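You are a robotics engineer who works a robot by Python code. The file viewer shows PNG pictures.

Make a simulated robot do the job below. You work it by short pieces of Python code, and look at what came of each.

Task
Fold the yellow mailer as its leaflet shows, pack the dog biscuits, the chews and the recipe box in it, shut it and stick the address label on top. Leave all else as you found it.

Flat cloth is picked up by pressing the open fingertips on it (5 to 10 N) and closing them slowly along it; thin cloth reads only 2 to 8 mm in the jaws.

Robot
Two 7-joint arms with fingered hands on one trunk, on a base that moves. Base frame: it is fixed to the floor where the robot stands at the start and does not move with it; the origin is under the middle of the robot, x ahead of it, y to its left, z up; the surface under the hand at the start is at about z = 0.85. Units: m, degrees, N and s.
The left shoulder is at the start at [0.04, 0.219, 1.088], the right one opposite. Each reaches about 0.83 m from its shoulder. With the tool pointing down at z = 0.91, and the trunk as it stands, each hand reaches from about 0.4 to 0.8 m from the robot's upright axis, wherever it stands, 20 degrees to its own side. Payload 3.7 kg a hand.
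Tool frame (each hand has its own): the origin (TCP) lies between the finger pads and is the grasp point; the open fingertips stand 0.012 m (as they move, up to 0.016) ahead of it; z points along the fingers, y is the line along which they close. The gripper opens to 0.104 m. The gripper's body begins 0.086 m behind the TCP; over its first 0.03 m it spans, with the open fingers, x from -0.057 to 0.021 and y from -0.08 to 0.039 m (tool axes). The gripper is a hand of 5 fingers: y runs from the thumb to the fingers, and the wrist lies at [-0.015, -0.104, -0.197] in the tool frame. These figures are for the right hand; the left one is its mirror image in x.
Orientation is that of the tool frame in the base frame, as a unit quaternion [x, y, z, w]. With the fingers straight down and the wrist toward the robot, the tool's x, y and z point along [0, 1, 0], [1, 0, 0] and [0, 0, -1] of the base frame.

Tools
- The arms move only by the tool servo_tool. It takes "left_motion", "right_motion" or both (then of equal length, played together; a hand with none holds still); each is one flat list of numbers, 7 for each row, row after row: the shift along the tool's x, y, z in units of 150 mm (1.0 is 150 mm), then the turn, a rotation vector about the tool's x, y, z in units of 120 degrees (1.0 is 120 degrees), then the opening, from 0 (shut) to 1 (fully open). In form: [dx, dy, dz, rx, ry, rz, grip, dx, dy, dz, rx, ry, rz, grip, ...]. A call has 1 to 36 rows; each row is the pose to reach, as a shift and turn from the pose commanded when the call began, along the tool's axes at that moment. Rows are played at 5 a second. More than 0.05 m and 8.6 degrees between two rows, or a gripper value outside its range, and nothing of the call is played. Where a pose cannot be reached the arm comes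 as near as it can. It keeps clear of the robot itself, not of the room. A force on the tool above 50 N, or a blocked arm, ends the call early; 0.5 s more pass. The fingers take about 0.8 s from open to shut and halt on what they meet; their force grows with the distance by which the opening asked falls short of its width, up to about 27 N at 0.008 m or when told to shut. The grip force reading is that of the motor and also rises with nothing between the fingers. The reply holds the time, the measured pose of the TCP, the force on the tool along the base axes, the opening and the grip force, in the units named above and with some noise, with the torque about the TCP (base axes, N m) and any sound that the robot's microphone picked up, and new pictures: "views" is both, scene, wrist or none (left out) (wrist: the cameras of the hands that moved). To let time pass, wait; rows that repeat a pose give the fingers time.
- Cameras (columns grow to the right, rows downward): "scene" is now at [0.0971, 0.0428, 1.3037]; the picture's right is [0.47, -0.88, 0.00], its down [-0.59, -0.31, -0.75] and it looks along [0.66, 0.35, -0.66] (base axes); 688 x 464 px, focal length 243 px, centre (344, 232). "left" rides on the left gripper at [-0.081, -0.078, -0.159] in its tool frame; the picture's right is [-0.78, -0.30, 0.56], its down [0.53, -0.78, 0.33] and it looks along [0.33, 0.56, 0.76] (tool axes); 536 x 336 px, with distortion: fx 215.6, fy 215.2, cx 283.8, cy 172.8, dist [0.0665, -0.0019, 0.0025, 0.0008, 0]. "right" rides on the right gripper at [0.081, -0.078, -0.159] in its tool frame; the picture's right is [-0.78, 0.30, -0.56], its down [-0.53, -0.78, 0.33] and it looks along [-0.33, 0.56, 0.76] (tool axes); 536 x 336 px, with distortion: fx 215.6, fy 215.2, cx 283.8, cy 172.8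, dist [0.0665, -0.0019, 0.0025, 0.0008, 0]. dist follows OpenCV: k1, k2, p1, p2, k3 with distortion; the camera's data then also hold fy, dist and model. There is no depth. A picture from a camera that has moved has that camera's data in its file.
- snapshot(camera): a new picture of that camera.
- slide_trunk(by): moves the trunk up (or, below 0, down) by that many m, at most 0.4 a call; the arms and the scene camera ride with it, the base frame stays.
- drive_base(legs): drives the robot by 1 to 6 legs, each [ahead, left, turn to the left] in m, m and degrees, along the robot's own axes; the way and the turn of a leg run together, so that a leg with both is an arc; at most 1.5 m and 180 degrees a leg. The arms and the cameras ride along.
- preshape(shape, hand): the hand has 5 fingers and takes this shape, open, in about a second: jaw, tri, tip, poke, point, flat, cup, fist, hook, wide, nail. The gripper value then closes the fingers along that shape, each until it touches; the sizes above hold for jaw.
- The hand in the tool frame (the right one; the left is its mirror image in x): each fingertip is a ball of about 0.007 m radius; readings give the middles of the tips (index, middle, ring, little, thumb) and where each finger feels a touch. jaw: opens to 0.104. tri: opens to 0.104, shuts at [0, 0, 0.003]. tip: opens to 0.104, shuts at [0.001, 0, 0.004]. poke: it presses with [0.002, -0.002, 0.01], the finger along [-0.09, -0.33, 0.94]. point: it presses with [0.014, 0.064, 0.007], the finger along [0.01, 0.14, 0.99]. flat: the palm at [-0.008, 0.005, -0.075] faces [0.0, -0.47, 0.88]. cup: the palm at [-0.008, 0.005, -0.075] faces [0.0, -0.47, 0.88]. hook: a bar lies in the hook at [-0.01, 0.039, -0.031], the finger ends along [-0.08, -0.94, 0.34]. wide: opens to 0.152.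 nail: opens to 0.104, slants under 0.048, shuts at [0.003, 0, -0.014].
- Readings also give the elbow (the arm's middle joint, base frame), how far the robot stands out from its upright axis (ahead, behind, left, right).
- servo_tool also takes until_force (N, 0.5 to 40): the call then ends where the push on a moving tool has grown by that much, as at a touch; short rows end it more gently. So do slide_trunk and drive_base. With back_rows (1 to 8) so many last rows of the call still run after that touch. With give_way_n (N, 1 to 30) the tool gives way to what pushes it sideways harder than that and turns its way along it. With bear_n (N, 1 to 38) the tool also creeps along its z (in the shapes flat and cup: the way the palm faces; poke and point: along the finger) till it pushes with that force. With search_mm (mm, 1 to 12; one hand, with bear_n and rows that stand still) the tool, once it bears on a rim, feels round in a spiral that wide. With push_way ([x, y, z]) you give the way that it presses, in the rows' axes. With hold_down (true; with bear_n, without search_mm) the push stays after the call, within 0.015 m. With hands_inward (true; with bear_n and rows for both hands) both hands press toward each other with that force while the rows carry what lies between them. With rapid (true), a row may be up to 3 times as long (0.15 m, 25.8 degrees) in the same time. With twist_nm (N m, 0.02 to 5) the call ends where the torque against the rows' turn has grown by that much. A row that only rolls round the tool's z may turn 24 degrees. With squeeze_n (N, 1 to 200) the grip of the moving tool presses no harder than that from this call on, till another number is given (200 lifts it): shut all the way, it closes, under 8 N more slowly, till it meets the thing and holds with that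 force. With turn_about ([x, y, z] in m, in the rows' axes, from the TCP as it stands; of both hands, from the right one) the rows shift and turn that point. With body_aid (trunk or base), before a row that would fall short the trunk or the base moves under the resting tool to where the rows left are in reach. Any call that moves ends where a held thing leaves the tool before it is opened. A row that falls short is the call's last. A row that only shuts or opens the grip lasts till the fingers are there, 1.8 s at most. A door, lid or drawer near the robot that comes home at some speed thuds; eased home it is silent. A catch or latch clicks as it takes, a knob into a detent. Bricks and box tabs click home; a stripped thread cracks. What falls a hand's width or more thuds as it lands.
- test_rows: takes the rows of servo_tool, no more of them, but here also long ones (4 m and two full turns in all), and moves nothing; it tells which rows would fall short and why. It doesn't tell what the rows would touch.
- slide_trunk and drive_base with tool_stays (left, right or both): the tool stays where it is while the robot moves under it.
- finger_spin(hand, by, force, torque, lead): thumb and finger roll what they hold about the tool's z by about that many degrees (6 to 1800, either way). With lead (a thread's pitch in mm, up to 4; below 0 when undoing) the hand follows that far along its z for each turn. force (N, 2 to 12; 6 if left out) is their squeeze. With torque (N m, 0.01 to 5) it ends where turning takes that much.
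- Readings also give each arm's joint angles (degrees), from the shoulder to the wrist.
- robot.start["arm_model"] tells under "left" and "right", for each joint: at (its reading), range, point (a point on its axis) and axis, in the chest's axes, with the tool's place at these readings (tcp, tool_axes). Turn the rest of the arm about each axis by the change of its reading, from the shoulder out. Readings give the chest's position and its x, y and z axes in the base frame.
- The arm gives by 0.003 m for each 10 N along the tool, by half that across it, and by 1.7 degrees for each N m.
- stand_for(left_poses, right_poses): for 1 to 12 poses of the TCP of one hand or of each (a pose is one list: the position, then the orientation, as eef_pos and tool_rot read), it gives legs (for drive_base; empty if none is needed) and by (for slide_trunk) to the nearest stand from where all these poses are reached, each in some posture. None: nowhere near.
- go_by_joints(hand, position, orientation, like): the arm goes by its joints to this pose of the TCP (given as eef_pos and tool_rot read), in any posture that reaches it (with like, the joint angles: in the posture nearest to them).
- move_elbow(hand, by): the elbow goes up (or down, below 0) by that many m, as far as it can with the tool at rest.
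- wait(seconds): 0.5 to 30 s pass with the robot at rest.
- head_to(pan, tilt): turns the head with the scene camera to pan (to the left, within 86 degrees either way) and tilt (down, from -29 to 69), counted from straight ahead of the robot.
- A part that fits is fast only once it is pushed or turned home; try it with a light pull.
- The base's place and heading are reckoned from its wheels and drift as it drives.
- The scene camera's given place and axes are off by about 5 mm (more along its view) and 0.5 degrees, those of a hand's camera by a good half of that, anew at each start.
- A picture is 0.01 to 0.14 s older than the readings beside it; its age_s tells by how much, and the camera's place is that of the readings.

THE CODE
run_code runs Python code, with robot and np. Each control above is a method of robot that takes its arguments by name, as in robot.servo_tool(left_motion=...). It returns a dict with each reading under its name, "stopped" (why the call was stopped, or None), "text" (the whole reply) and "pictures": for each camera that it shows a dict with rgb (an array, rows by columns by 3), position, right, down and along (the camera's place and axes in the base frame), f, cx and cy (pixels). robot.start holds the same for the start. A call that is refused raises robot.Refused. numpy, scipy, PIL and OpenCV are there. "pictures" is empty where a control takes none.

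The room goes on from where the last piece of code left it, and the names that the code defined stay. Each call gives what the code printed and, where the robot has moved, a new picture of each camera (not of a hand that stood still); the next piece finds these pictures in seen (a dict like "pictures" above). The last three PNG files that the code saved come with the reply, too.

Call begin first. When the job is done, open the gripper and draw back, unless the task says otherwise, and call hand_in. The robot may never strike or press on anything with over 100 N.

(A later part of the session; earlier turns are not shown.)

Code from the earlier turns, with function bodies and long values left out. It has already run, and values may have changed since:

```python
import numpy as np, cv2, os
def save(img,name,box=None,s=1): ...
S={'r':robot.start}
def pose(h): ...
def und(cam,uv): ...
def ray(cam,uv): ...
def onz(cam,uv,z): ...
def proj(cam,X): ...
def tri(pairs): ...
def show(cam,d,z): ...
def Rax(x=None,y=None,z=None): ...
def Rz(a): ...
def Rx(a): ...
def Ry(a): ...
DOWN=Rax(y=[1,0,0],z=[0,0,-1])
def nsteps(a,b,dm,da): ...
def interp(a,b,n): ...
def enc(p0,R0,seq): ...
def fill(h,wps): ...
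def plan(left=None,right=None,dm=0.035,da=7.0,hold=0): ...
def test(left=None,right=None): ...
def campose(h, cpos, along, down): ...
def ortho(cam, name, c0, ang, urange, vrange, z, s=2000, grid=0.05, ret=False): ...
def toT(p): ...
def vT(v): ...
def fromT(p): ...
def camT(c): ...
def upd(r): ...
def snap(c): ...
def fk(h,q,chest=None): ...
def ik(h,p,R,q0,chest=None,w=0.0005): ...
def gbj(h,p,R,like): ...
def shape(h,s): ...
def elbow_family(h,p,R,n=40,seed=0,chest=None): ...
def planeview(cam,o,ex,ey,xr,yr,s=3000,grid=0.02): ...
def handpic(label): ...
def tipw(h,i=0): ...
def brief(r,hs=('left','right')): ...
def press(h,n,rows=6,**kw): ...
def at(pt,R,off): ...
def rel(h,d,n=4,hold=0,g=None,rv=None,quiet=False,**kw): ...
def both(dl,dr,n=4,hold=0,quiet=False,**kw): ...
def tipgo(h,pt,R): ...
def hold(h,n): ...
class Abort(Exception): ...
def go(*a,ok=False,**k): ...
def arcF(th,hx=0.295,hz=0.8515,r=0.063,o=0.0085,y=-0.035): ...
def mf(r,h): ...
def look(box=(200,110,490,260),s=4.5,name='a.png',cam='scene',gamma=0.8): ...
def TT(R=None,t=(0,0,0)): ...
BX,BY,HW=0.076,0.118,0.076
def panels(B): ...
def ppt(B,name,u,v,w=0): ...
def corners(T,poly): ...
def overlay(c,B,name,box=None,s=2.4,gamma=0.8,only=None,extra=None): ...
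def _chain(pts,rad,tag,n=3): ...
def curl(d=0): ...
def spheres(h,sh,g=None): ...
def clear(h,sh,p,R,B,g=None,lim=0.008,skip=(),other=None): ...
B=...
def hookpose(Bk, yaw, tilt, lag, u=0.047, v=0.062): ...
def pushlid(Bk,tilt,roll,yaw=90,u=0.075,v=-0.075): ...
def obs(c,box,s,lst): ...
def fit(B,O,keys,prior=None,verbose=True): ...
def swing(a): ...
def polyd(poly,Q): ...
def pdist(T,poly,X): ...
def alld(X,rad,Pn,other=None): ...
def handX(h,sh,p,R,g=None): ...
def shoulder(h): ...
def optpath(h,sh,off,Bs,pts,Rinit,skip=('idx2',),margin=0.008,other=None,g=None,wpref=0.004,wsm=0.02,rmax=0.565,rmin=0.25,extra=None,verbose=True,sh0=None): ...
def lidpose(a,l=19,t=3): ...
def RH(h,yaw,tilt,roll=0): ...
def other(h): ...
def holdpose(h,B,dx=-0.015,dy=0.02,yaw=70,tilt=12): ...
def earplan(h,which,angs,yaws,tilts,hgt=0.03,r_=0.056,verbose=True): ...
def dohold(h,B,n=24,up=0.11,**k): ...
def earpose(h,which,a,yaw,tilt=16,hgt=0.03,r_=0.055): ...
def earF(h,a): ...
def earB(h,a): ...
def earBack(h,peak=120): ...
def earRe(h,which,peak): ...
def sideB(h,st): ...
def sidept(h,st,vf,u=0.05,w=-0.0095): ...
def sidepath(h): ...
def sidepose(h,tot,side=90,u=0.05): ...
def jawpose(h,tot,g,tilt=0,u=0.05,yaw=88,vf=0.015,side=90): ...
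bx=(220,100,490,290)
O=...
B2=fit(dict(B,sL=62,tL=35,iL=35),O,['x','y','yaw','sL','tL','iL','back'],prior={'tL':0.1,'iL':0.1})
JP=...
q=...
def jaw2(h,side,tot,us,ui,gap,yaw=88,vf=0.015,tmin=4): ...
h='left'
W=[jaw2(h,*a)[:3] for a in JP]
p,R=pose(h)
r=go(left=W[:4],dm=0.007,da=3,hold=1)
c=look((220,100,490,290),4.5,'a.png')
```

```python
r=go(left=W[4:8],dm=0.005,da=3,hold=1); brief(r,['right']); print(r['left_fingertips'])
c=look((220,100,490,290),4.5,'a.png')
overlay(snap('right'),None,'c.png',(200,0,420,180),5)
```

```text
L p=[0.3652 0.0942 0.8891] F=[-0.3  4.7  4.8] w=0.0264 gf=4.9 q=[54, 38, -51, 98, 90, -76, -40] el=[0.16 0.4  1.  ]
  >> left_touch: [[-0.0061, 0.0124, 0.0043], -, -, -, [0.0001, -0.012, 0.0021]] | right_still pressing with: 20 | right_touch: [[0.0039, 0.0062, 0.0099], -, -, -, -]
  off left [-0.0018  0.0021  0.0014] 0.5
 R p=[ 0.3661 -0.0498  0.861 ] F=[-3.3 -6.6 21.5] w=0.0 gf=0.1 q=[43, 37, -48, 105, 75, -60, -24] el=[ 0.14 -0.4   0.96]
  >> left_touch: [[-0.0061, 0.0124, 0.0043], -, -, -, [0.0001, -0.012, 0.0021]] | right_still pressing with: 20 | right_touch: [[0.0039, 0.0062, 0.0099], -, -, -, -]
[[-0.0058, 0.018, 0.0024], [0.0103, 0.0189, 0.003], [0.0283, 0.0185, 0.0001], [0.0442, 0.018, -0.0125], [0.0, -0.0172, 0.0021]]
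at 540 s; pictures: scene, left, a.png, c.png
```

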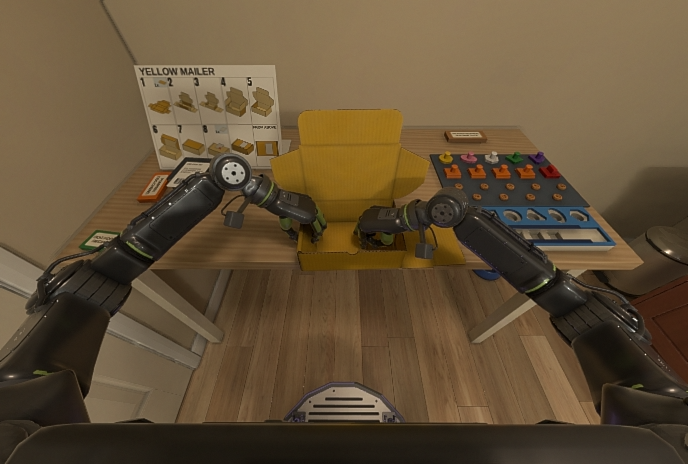

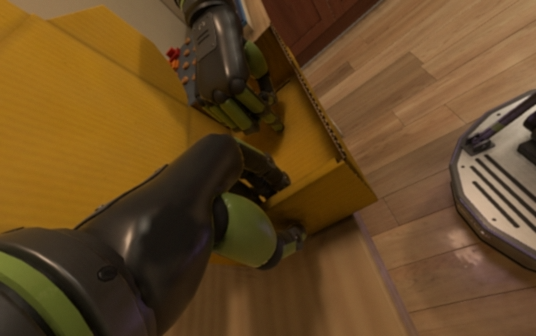

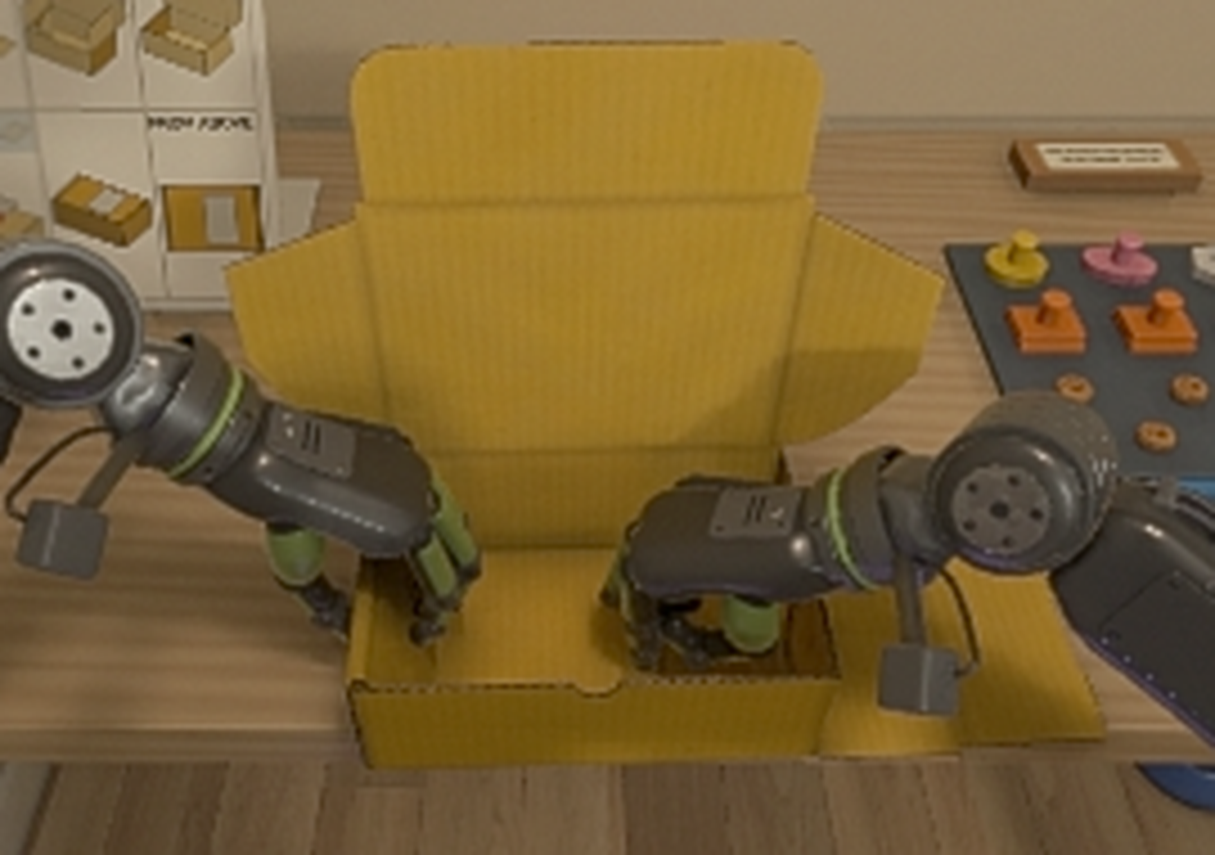

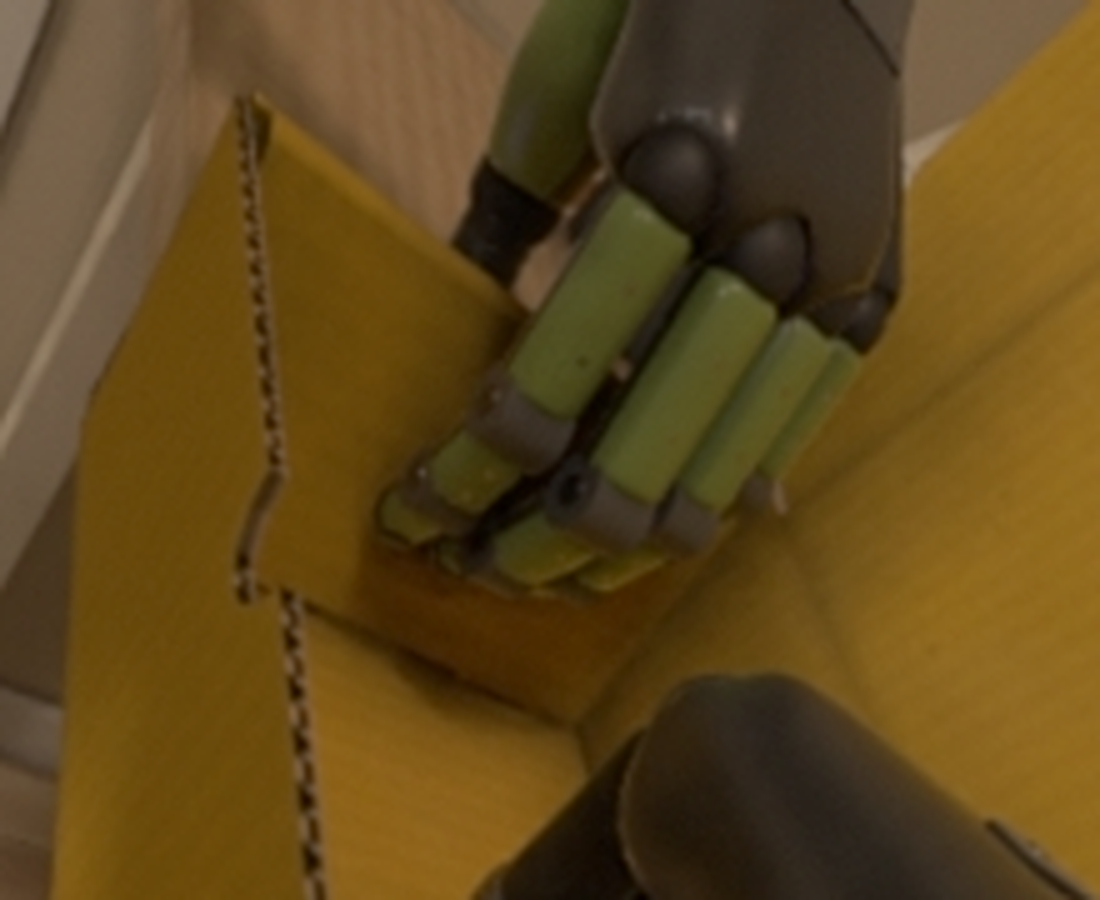

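```python
W8=[(w[0]+[0,0.002,0],w[1],w[2]) for w in W[8:]]
print([ (w[0].round(3),round(w[2],2)) for w in W8])
r=go(left=W8,dm=0.003,da=3,hold=2); brief(r,['right']); print(r['left_fingertips'])
c=look((220,100,490,290),4.5,'a.png')
overlay(snap('right'),None,'c.png',(200,0,420,180),5)
```

```text
[(array([0.367, 0.099, 0.882]), 0.18), (array([0.367, 0.102, 0.88 ]), 0.1)]
 L p=[0.3666 0.0976 0.8838] F=[-2.4 -3.9  9.9] w=0.0208 gf=27.5 q=[53, 38, -50, 96, 91, -75, -43] el=[0.17 0.4  1.  ]
  >> left_mean force: [-1.64, -3.45, 10.59] | left_touch: [[-0.0056, 0.0132, 0.0041], [0.0105, 0.0139, 0.0049], [0.028, 0.0123, 0.0014], -, [-0.0012, -0.0099, 0.0024]] | right_mean force: [-1.56, -5.99, 20.67] | right_still pressing with: 20 | right_touch: [[0.0043, 0.0064, 0.0096], -, -, -, -]
  off left [-0.0006 -0.0045  0.0041] 0.9
 R p=[ 0.3664 -0.0512  0.8612] F=[-2.3 -5.8 20.2] w=0.0 gf=0.1 q=[43, 37, -48, 105, 75, -60, -24] el=[ 0.14 -0.4   0.96]
  >> left_mean force: [-1.64, -3.45, 10.59] | left_touch: [[-0.0056, 0.0132, 0.0041], [0.0105, 0.0139, 0.0049], [0.028, 0.0123, 0.0014], -, [-0.0012, -0.0099, 0.0024]] | right_mean force: [-1.56, -5.99, 20.67] | right_still pressing with: 20 | right_touch: [[0.0043, 0.0064, 0.0096], -, -, -, -]
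[[-0.0058, 0.018, 0.0024], [0.0103, 0.0189, 0.003], [0.0273, 0.0174, -0.0006], [0.0423, 0.0173, -0.012], [-0.0004, -0.0149, 0.0016]]
at 542 s; pictures: scene, left, a.png, c.png
```

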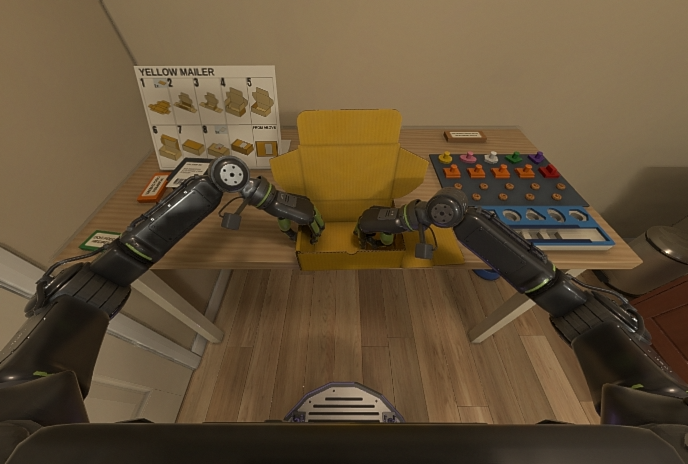

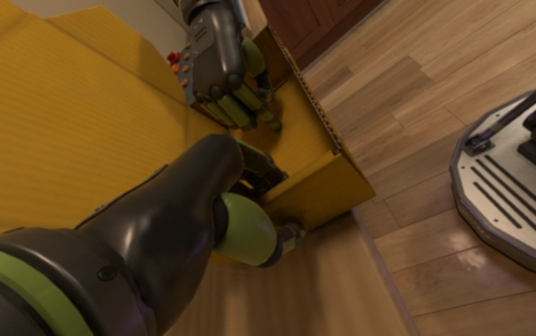

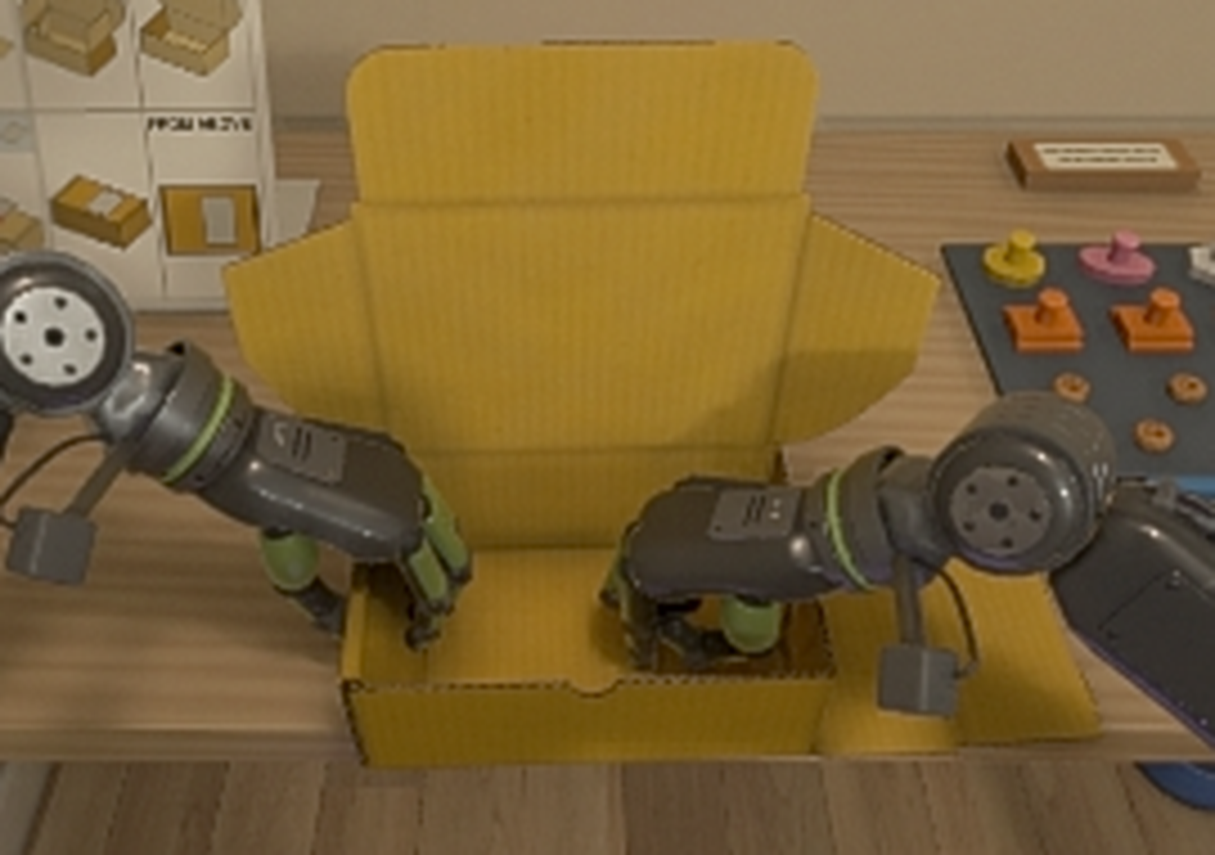

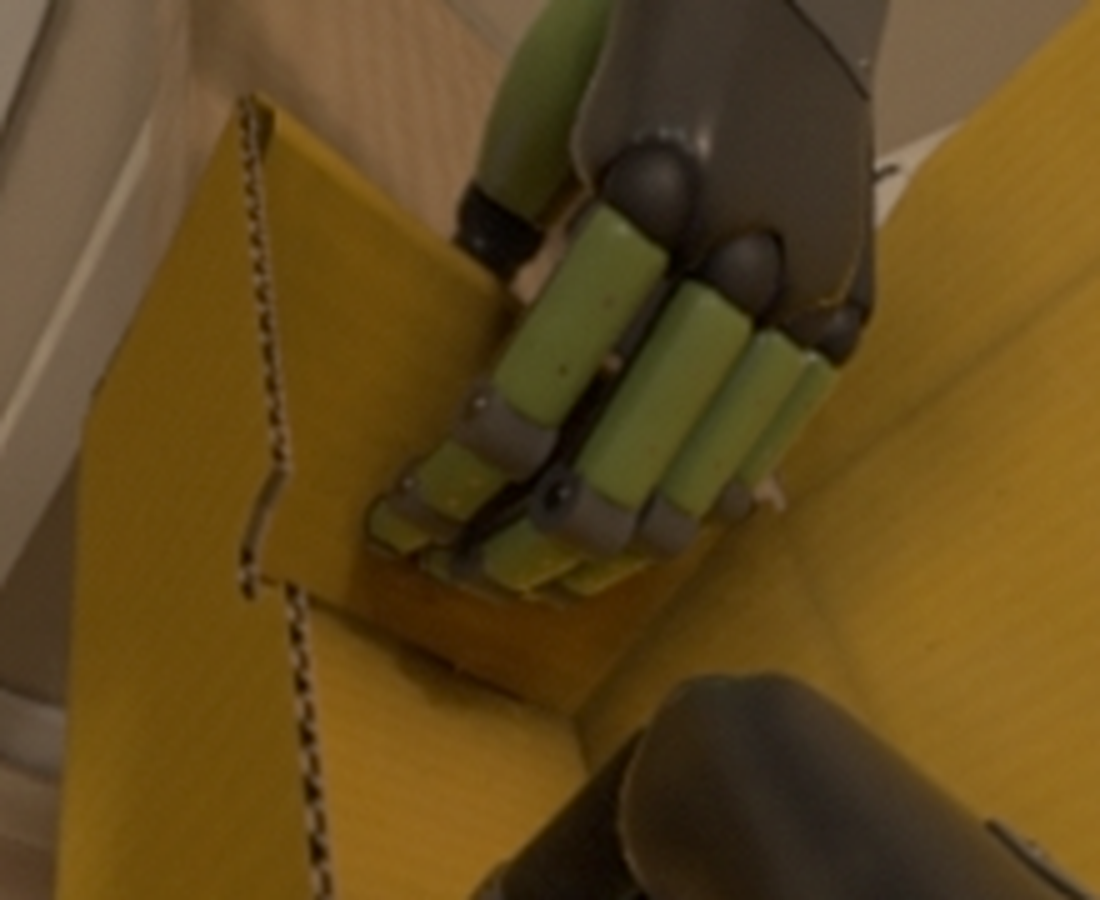

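```python
for i in range(3):
    r=rel('left',[0,0,0.0015 if i==0 else 0.002],n=2,hold=2,g=0.0); print(r['left_fingertips'])
    if r['left_gripper_width']<0.013: break
c=look((220,100,490,290),4.5,'a.png')
overlay(snap('right'),None,'c.png',(200,0,420,180),5)
```

```text
L p=[0.3667 0.0977 0.8839] F=[-2.4 -2.1  8.7] w=0.0208 gf=26.9 q=[53, 38, -50, 96, 91, -75, -43] el=[0.17 0.4  1.  ]
  >> left_mean force: [-2.22, -3.33, 9.5] | left_touch: [[-0.0055, 0.0139, 0.0033], [0.011, 0.0136, 0.0049], [0.0287, 0.0132, 0.0003], -, [-0.0004, -0.0101, 0.0022]] | right_mean force: [-1.17, -6.16, 19.7] | right_still pressing with: 20 | right_touch: [[0.004, 0.0072, 0.0096], -, -, -, -]
[[-0.0058, 0.018, 0.0024], [0.0103, 0.0189, 0.003], [0.0273, 0.0174, -0.0006], [0.0423, 0.0173, -0.012], [-0.001, -0.0137, 0.0018]]
 L p=[0.3667 0.0979 0.884 ] F=[-2.2 -3.5  6. ] w=0.0209 gf=27.3 q=[53, 38, -50, 96, 91, -75, -43] el=[0.17 0.4  1.  ]
  >> left_mean force: [-1.74, -3.51, 6.01] | left_touch: [[-0.007, 0.0139, 0.0029], [0.0106, 0.0136, 0.004], [0.0281, 0.0128, 0.0011], -, [-0.0009, -0.0106, 0.0017]] | right_mean force: [-2.03, -6.71, 20.64] | right_still pressing with: 20 | right_touch: [[0.0042, 0.0072, 0.01], -, -, -, -]
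[[-0.0066, 0.0177, 0.0026], [0.0103, 0.0189, 0.003], [0.0273, 0.0174, -0.0006], [0.0423, 0.0173, -0.012], [-0.001, -0.0137, 0.0018]]
 L p=[0.3683 0.0981 0.8858] F=[-2.5 -3.5  2.4] w=0.0209 gf=27.1 q=[53, 38, -50, 96, 91, -76, -43] el=[0.17 0.4  1.  ]
  >> left_mean force: [-1.37, -3.89, 2.93] | left_touch: [[-0.0073, 0.0136, 0.0042], [0.0108, 0.0135, 0.0038], [0.028, 0.013, 0.0013], -, [-0.0012, -0.0103, 0.0016]] | right_mean force: [-2.14, -5.75, 20.95] | right_still pressing with: 20 | right_touch: [[0.0045, 0.0077, 0.0107], -, -, -, -]
[[-0.0066, 0.0177, 0.0026], [0.0103, 0.0189, 0.003], [0.0273, 0.0174, -0.0006], [0.0423, 0.0173, -0.012], [-0.001, -0.0137, 0.0018]]
at 545 s; pictures: scene, a.png, c.png
```

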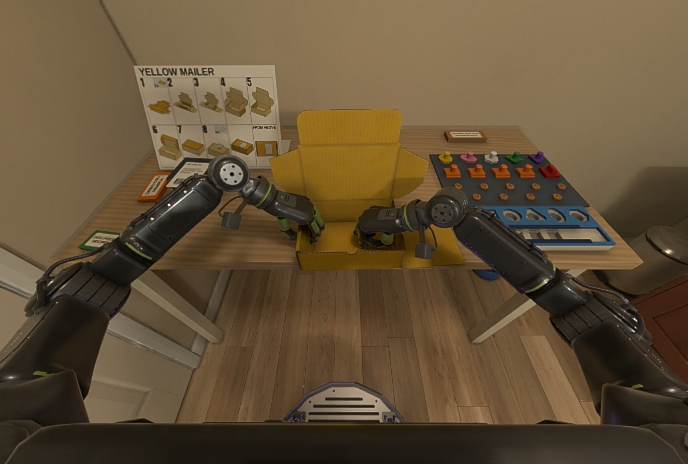

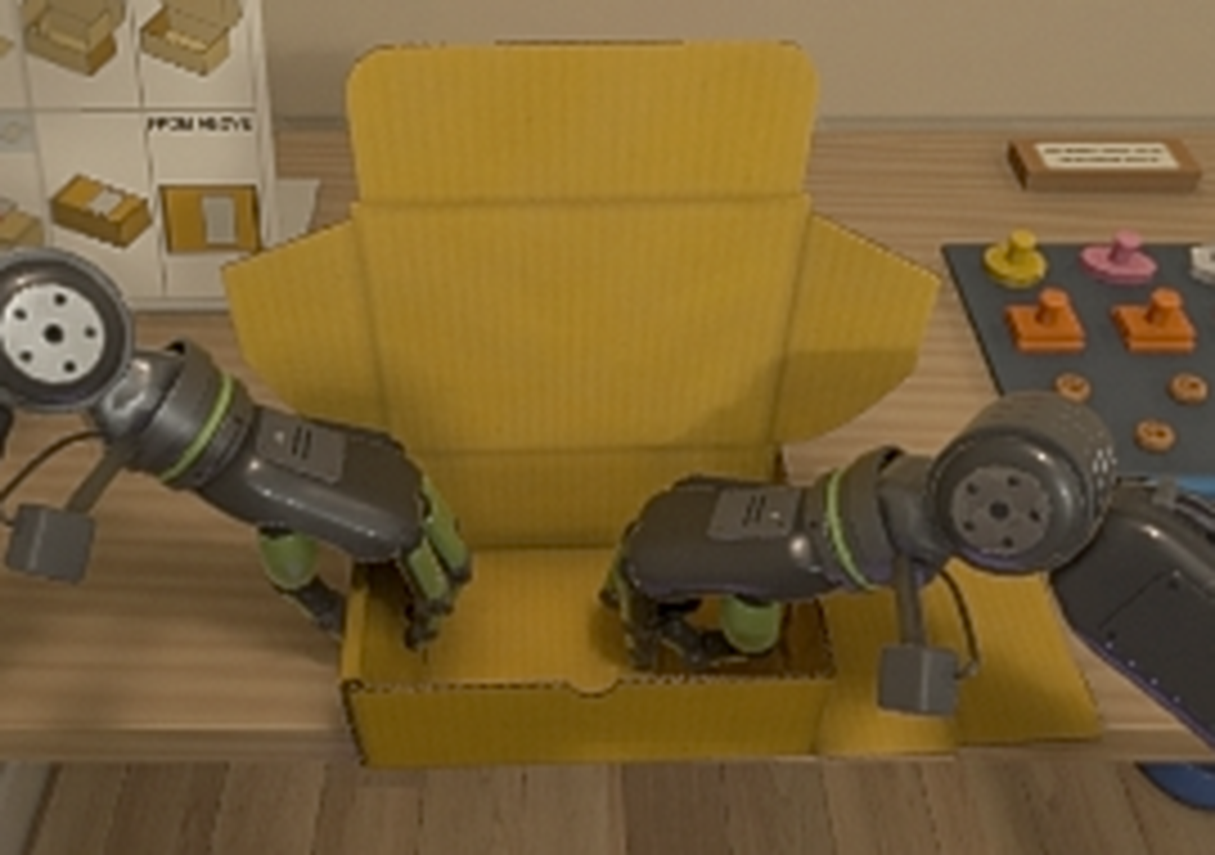

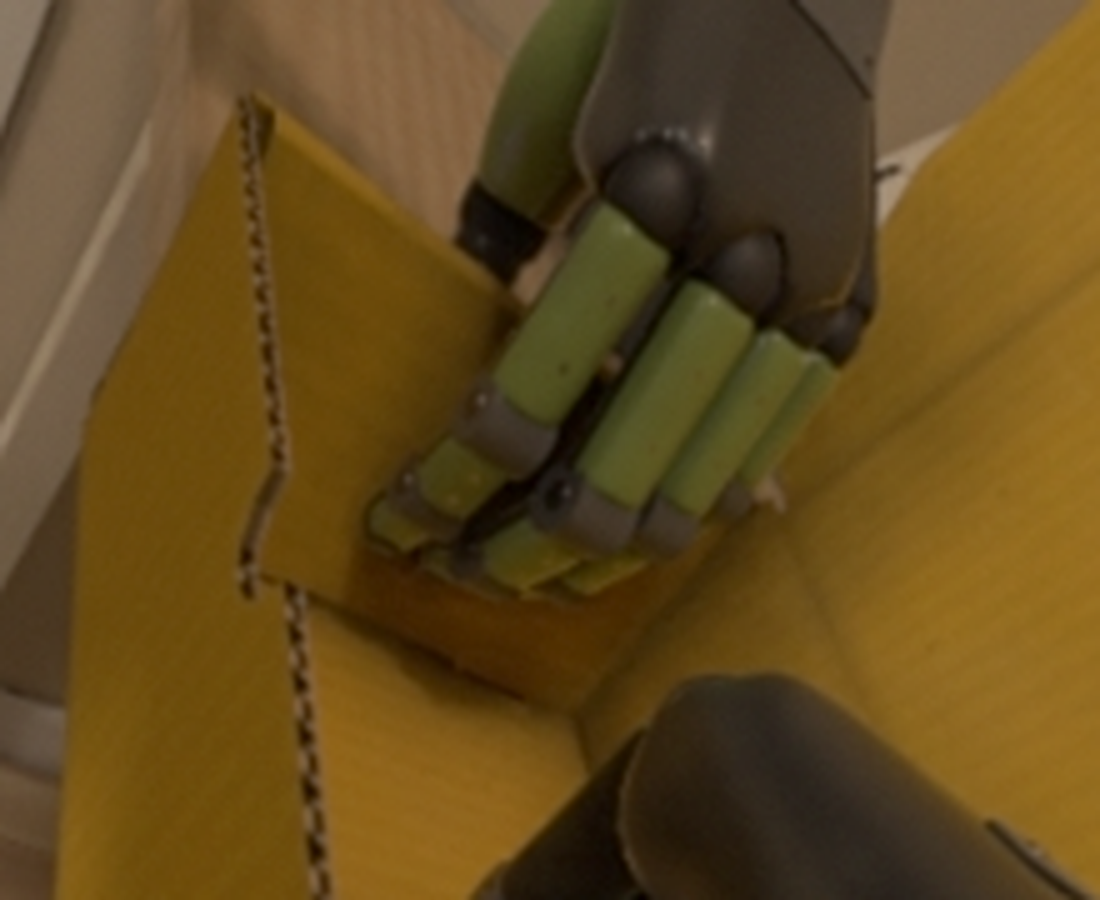

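```python
for i in range(3):
    r=rel('left',[0,0.0005,0.0012],n=2,hold=2,g=0.0,rv=[-3.5,0,0]); print(r['left_fingertips'],(pose('left')[1]*DOWN.inv()).as_euler('ZYX',degrees=True).round(1),r['left_ft_torque'])
    if r['left_gripper_width']<0.013: break
c=look((220,100,490,290),4.5,'a.png')
overlay(snap('right'),None,'c.png',(200,0,420,180),5)
```

```text
L p=[0.3691 0.0995 0.8848] F=[-2.  -1.3 -0.4] w=0.0196 gf=27.0 q=[51, 39, -48, 96, 93, -74, -45] el=[0.16 0.41 0.99]
  >> left_mean force: [-0.74, -2.18, 0.15] | left_touch: [[-0.006, 0.0122, 0.0041], [0.0104, 0.0116, 0.0034], [0.0269, 0.0127, 0.0006], [0.0429, 0.0114, -0.0117], [0.0004, -0.0079, 0.0017]] | right_mean force: [-2.21, -5.83, 20.7] | right_still pressing with: 20 | right_touch: [[0.0038, 0.0075, 0.0101], -, -, -, -]
[[-0.0064, 0.0157, 0.0029], [0.0105, 0.0168, 0.0028], [0.0273, 0.0165, -0.0001], [0.0431, 0.0168, -0.0119], [0.0007, -0.0127, 0.0014]] [-87.   -7.7  -0.1] [ 0.02 -0.04 -0.14]
 L p=[0.369  0.1031 0.8836] F=[-1.1  2.6  0.7] w=0.0159 gf=27.2 q=[49, 40, -46, 96, 96, -72, -48] el=[0.14 0.41 0.99]
  >> left_mean force: [-2.86, 2.41, 0.1] | left_touch: [[-0.0031, 0.0075, 0.0022], [0.0113, 0.0083, 0.002], [0.0268, 0.0091, -0.0016], [0.0429, 0.0099, -0.0131], [-0.0002, -0.006, 0.0021]] | right_mean force: [-1.3, -6.16, 20.76] | right_still pressing with: 20 | right_touch: [[0.0035, 0.0069, 0.0105], -, -, -, -]
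[[-0.0043, 0.0125, 0.0024], [0.0109, 0.013, 0.0014], [0.027, 0.0145, -0.0008], [0.043, 0.0153, -0.0123], [0.0007, -0.0096, 0.0008]] [-86.9 -10.8  -0.3] [ 0.13 -0.01 -0.12]
 L p=[0.3691 0.1044 0.8849] F=[-0.5  5.6  0.5] w=0.0111 gf=27.5 q=[47, 40, -44, 95, 98, -71, -51] el=[0.14 0.42 0.98]
  >> left_mean force: [-1.49, 4.44, -0.25] | left_touch: [[-0.0069, 0.0052, 0.0006], [0.0111, 0.0067, 0.0], [0.0271, 0.0068, -0.0017], [0.0427, 0.0101, -0.0141], [-0.0001, -0.0039, 0.0019]] | right_mean force: [-1.28, -6.21, 21.08] | right_still pressing with: 20 | right_touch: [[0.0033, 0.0069, 0.0101], -, -, -, -]
[[-0.0069, 0.0088, 0.0017], [0.0092, 0.0108, 0.0032], [0.027, 0.0114, -0.0014], [0.042, 0.0147, -0.0121], [-0.0001, -0.0094, 0.0007]] [-86.7 -14.5  -0.7] [ 0.13  0.04 -0.12]
at 548 s; pictures: scene, left, a.png, c.png
```

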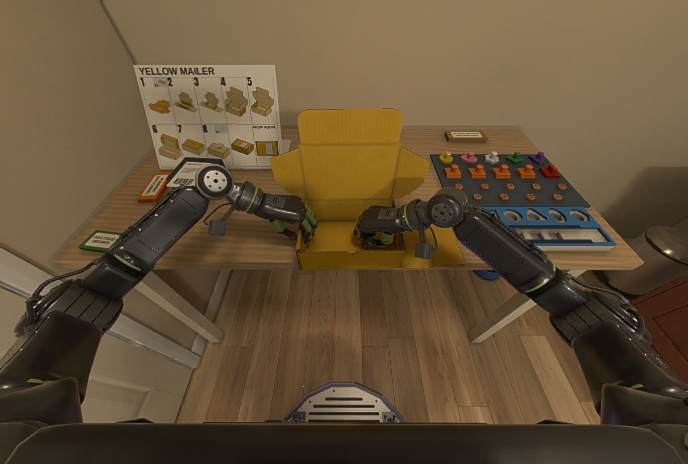

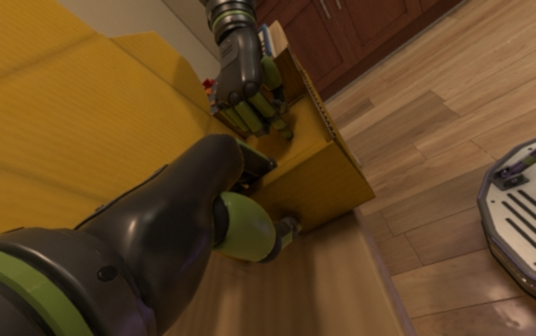

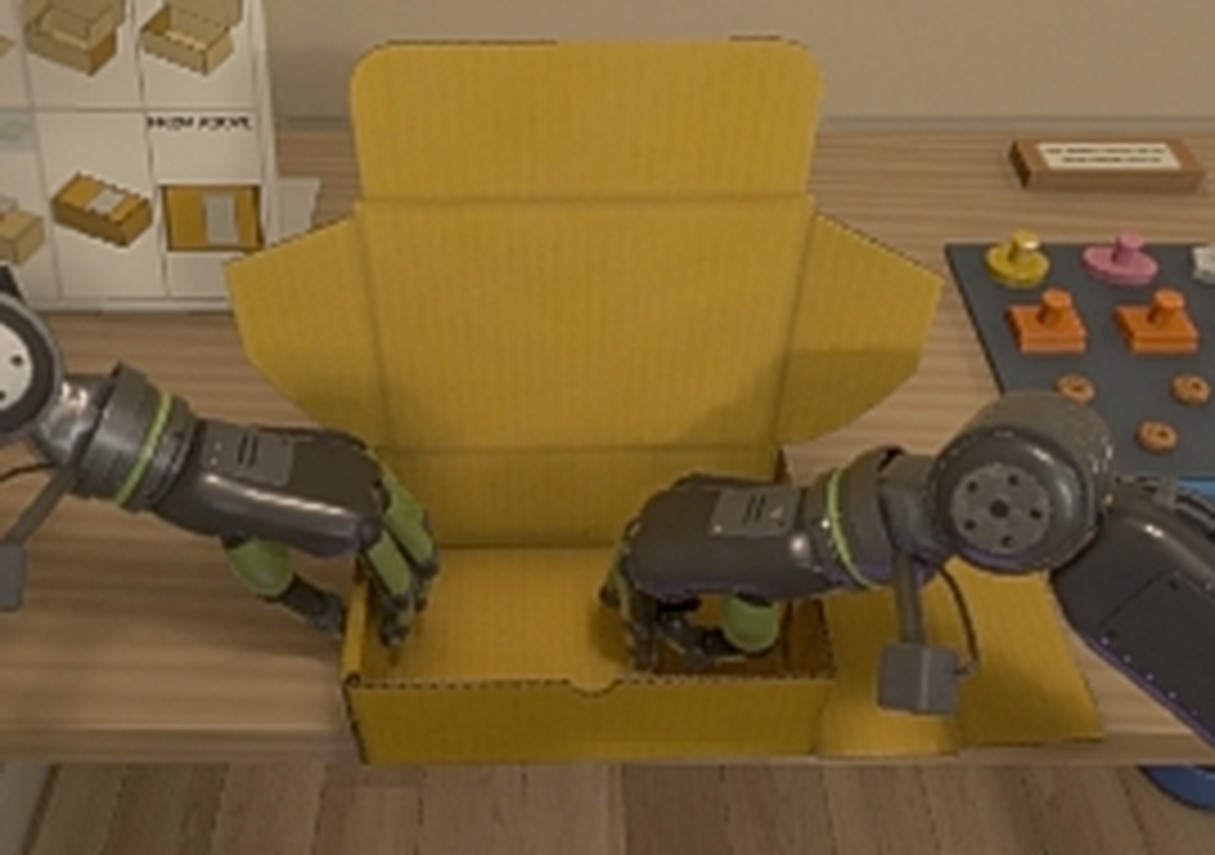

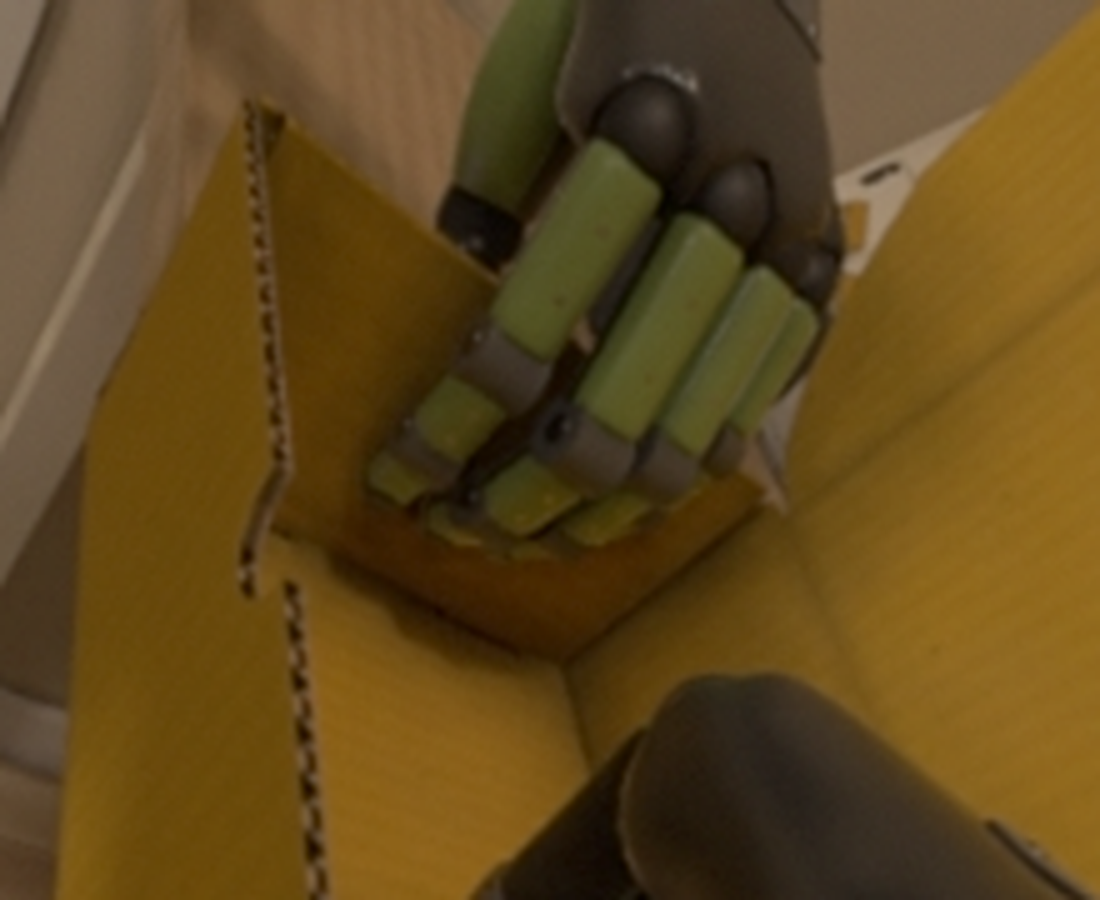

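```python
for i in range(3):
    r=rel('left',[0,0.0005,-0.001],n=2,hold=2,g=0.0,rv=[3.5,0,0]); print(r['left_fingertips'],(pose('left')[1]*DOWN.inv()).as_euler('ZYX',degrees=True).round(1),r['left_ft_torque'])
    if 'click' in r['text']: break
c=look((220,100,490,290),4.5,'a.png')
overlay(snap('right'),None,'c.png',(200,0,420,180),5)
```

```text
L p=[0.3693 0.1043 0.885 ] F=[-0.8  3.3 -0.3] w=0.0105 gf=27.3 q=[49, 40, -46, 95, 96, -72, -48] el=[0.15 0.41 0.99]
  >> left_mean force: [-0.63, 2.96, 0.1] | left_touch: [[-0.0061, 0.0052, 0.002], [0.0096, 0.0055, 0.0017], [0.0276, 0.0071, -0.0021], [0.0417, 0.0094, -0.0124], [0.0003, -0.0043, 0.0017]] | right_mean force: [-1.65, -5.86, 21.4] | right_still pressing with: 20 | right_touch: [[0.004, 0.0074, 0.0103], -, -, -, -]
[[-0.0074, 0.0088, 0.003], [0.0092, 0.0108, 0.0032], [0.027, 0.0114, -0.0014], [0.0419, 0.0144, -0.0121], [-0.0001, -0.0094, 0.0007]] [-86.7 -11.   -0.5] [ 0.07 -0.01 -0.1 ]
 L p=[0.369  0.1041 0.885 ] F=[0.6 3.5 0.4] w=0.0104 gf=26.8 q=[51, 39, -48, 96, 93, -74, -46] el=[0.15 0.41 1.  ]
  >> left_mean force: [0.33, 2.77, -0.04] | left_touch: [[-0.0074, 0.0046, 0.0019], [0.0098, 0.0046, 0.002], [0.0281, 0.0062, -0.0016], [0.0429, 0.0079, -0.0133], [-0.0002, -0.0039, 0.002]] | right_mean force: [-1.49, -6.02, 21.7] | right_still pressing with: 20 | right_touch: [[0.0039, 0.0072, 0.0108], -, -, -, -]
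[[-0.007, 0.0094, 0.0018], [0.0092, 0.0108, 0.0032], [0.0278, 0.0111, -0.001], [0.0427, 0.0133, -0.0127], [-0.0001, -0.0094, 0.0007]] [-87.1  -7.8  -0.1] [ 0.05  0.02 -0.13]
 L p=[0.368  0.1046 0.8848] F=[-0.4  2.2  0.7] w=0.0074 gf=27.7 q=[54, 39, -51, 96, 92, -75, -43] el=[0.16 0.41 1.  ]
  >> left_mean force: [-0.34, 2.05, 0.36] | left_touch: [[-0.0025, 0.0048, 0.0021], [0.0101, 0.0052, 0.0029], [0.0269, 0.0054, -0.0015], [0.0422, 0.0072, -0.013], [0.0009, -0.0053, 0.0019]] | right_mean force: [-1.11, -5.4, 20.69] | right_still pressing with: 20 | right_touch: [[0.0037, 0.0069, 0.0098], -, -, -, -]
[[-0.0031, 0.009, 0.0029], [0.0098, 0.0098, 0.0026], [0.0271, 0.0107, -0.0006], [0.0428, 0.0122, -0.0134], [0.0007, -0.0089, 0.0018]] [-87.4  -4.4   0.1] [ 0.01  0.01 -0.12]
at 551 s; pictures: scene, left, a.png, c.png
```

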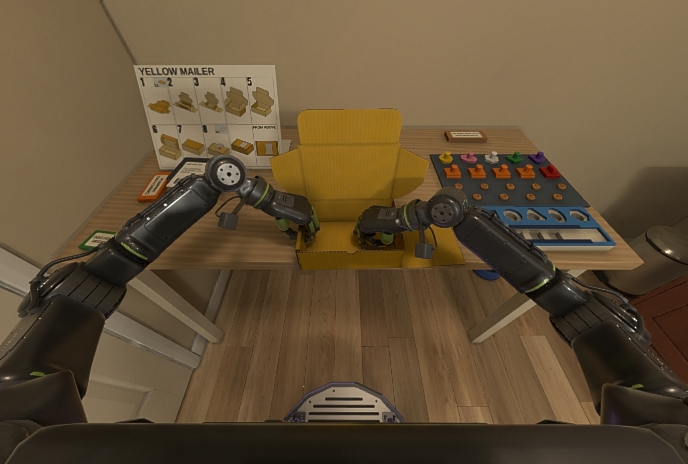

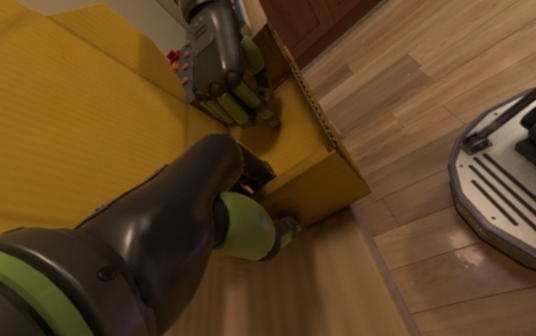

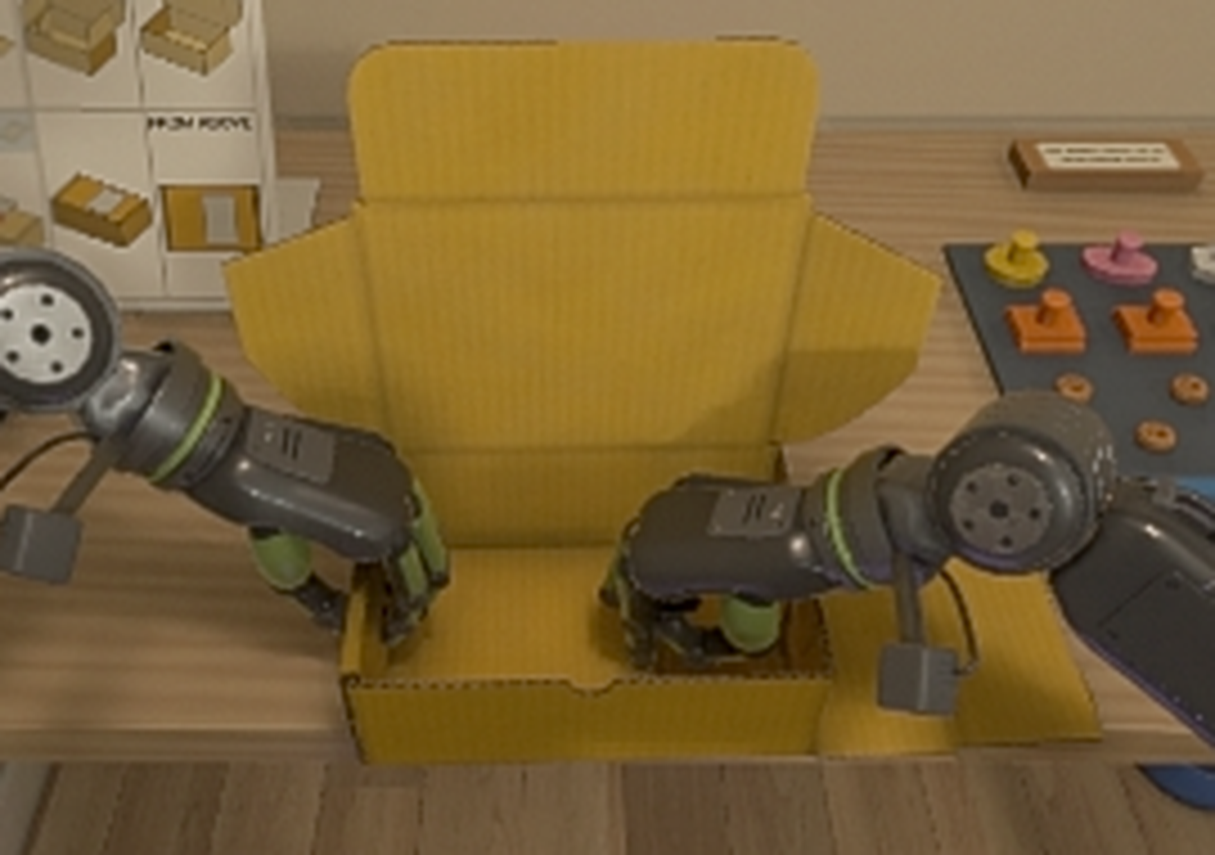

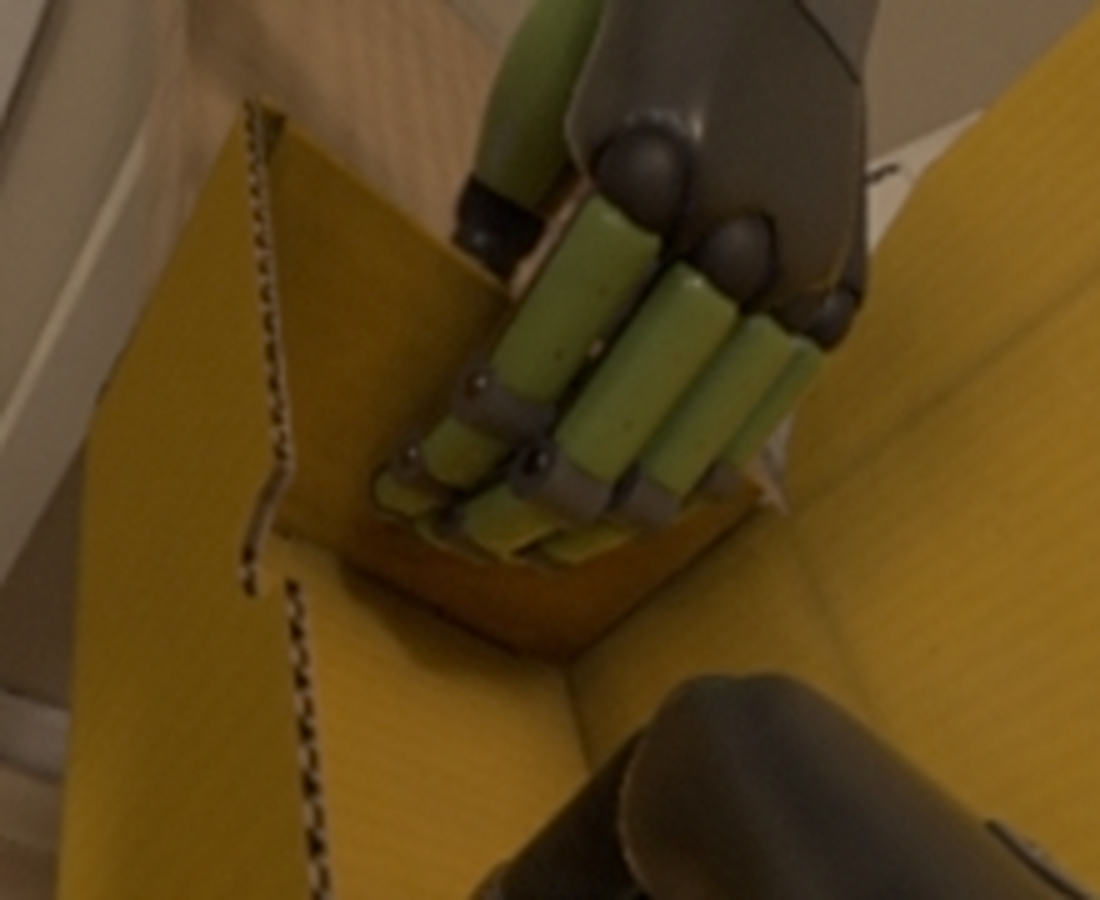

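```python
r=rel('left',[0,0,0],n=3,hold=2,g=0.16); print(r['text'][-300:])
r=rel('left',[0,-0.003,0],n=3,hold=2,g=0.3); print(r['left_fingertips'])
c=look((220,100,490,290),4.5,'a.png')
overlay(snap('right'),None,'c.png',(200,0,420,180),5)
```

```text
L p=[0.3691 0.1032 0.8837] F=[0.  0.2 0.2] w=0.0163 gf=0.2 q=[54, 39, -51, 97, 91, -75, -43] el=[0.16 0.41 1.  ]
  >> left_mean force: [-0.46, 0.63, 0.28] | right_mean force: [-1.13, -5.26, 20.59] | right_still pressing with: 20 | right_touch: [[0.004, 0.0066, 0.0099], -, -, -, -] | heard: click, click
el left (down, up): [-0.38, 0.092]
robot x, y, heading: [0.0342, -0.1261, 10.7]
stands out: [0.524, 0.357, 0.486, 0.477]
chest position: [0.034, -0.1265, 1.1432]
chest axes: [[0.9822, 0.1876, 0.0003], [-0.1876, 0.9822, 0.0005], [-0.0002, -0.0006, 1.0]]
head pan, tilt: [0.0, 50.0]
heard: click, click
 L p=[0.3695 0.0996 0.8838] F=[-0.7  0.5  0.7] w=0.0298 gf=0.1 q=[54, 39, -51, 96, 91, -75, -42] el=[0.16 0.41 1.  ]
  >> left_mean force: [-0.03, -0.13, 0.38] | right_mean force: [-1.5, -5.0, 21.08] | right_still pressing with: 20 | right_touch: [[0.0035, 0.0065, 0.0106], -, -, -, -]
[[-0.0056, 0.0224, 0.0037], [0.0111, 0.0221, 0.0036], [0.0273, 0.0236, -0.0001], [0.0424, 0.0251, -0.0121], [0.001, -0.023, 0.0029]]
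at 554 s; pictures: scene, left, a.png, c.png
```

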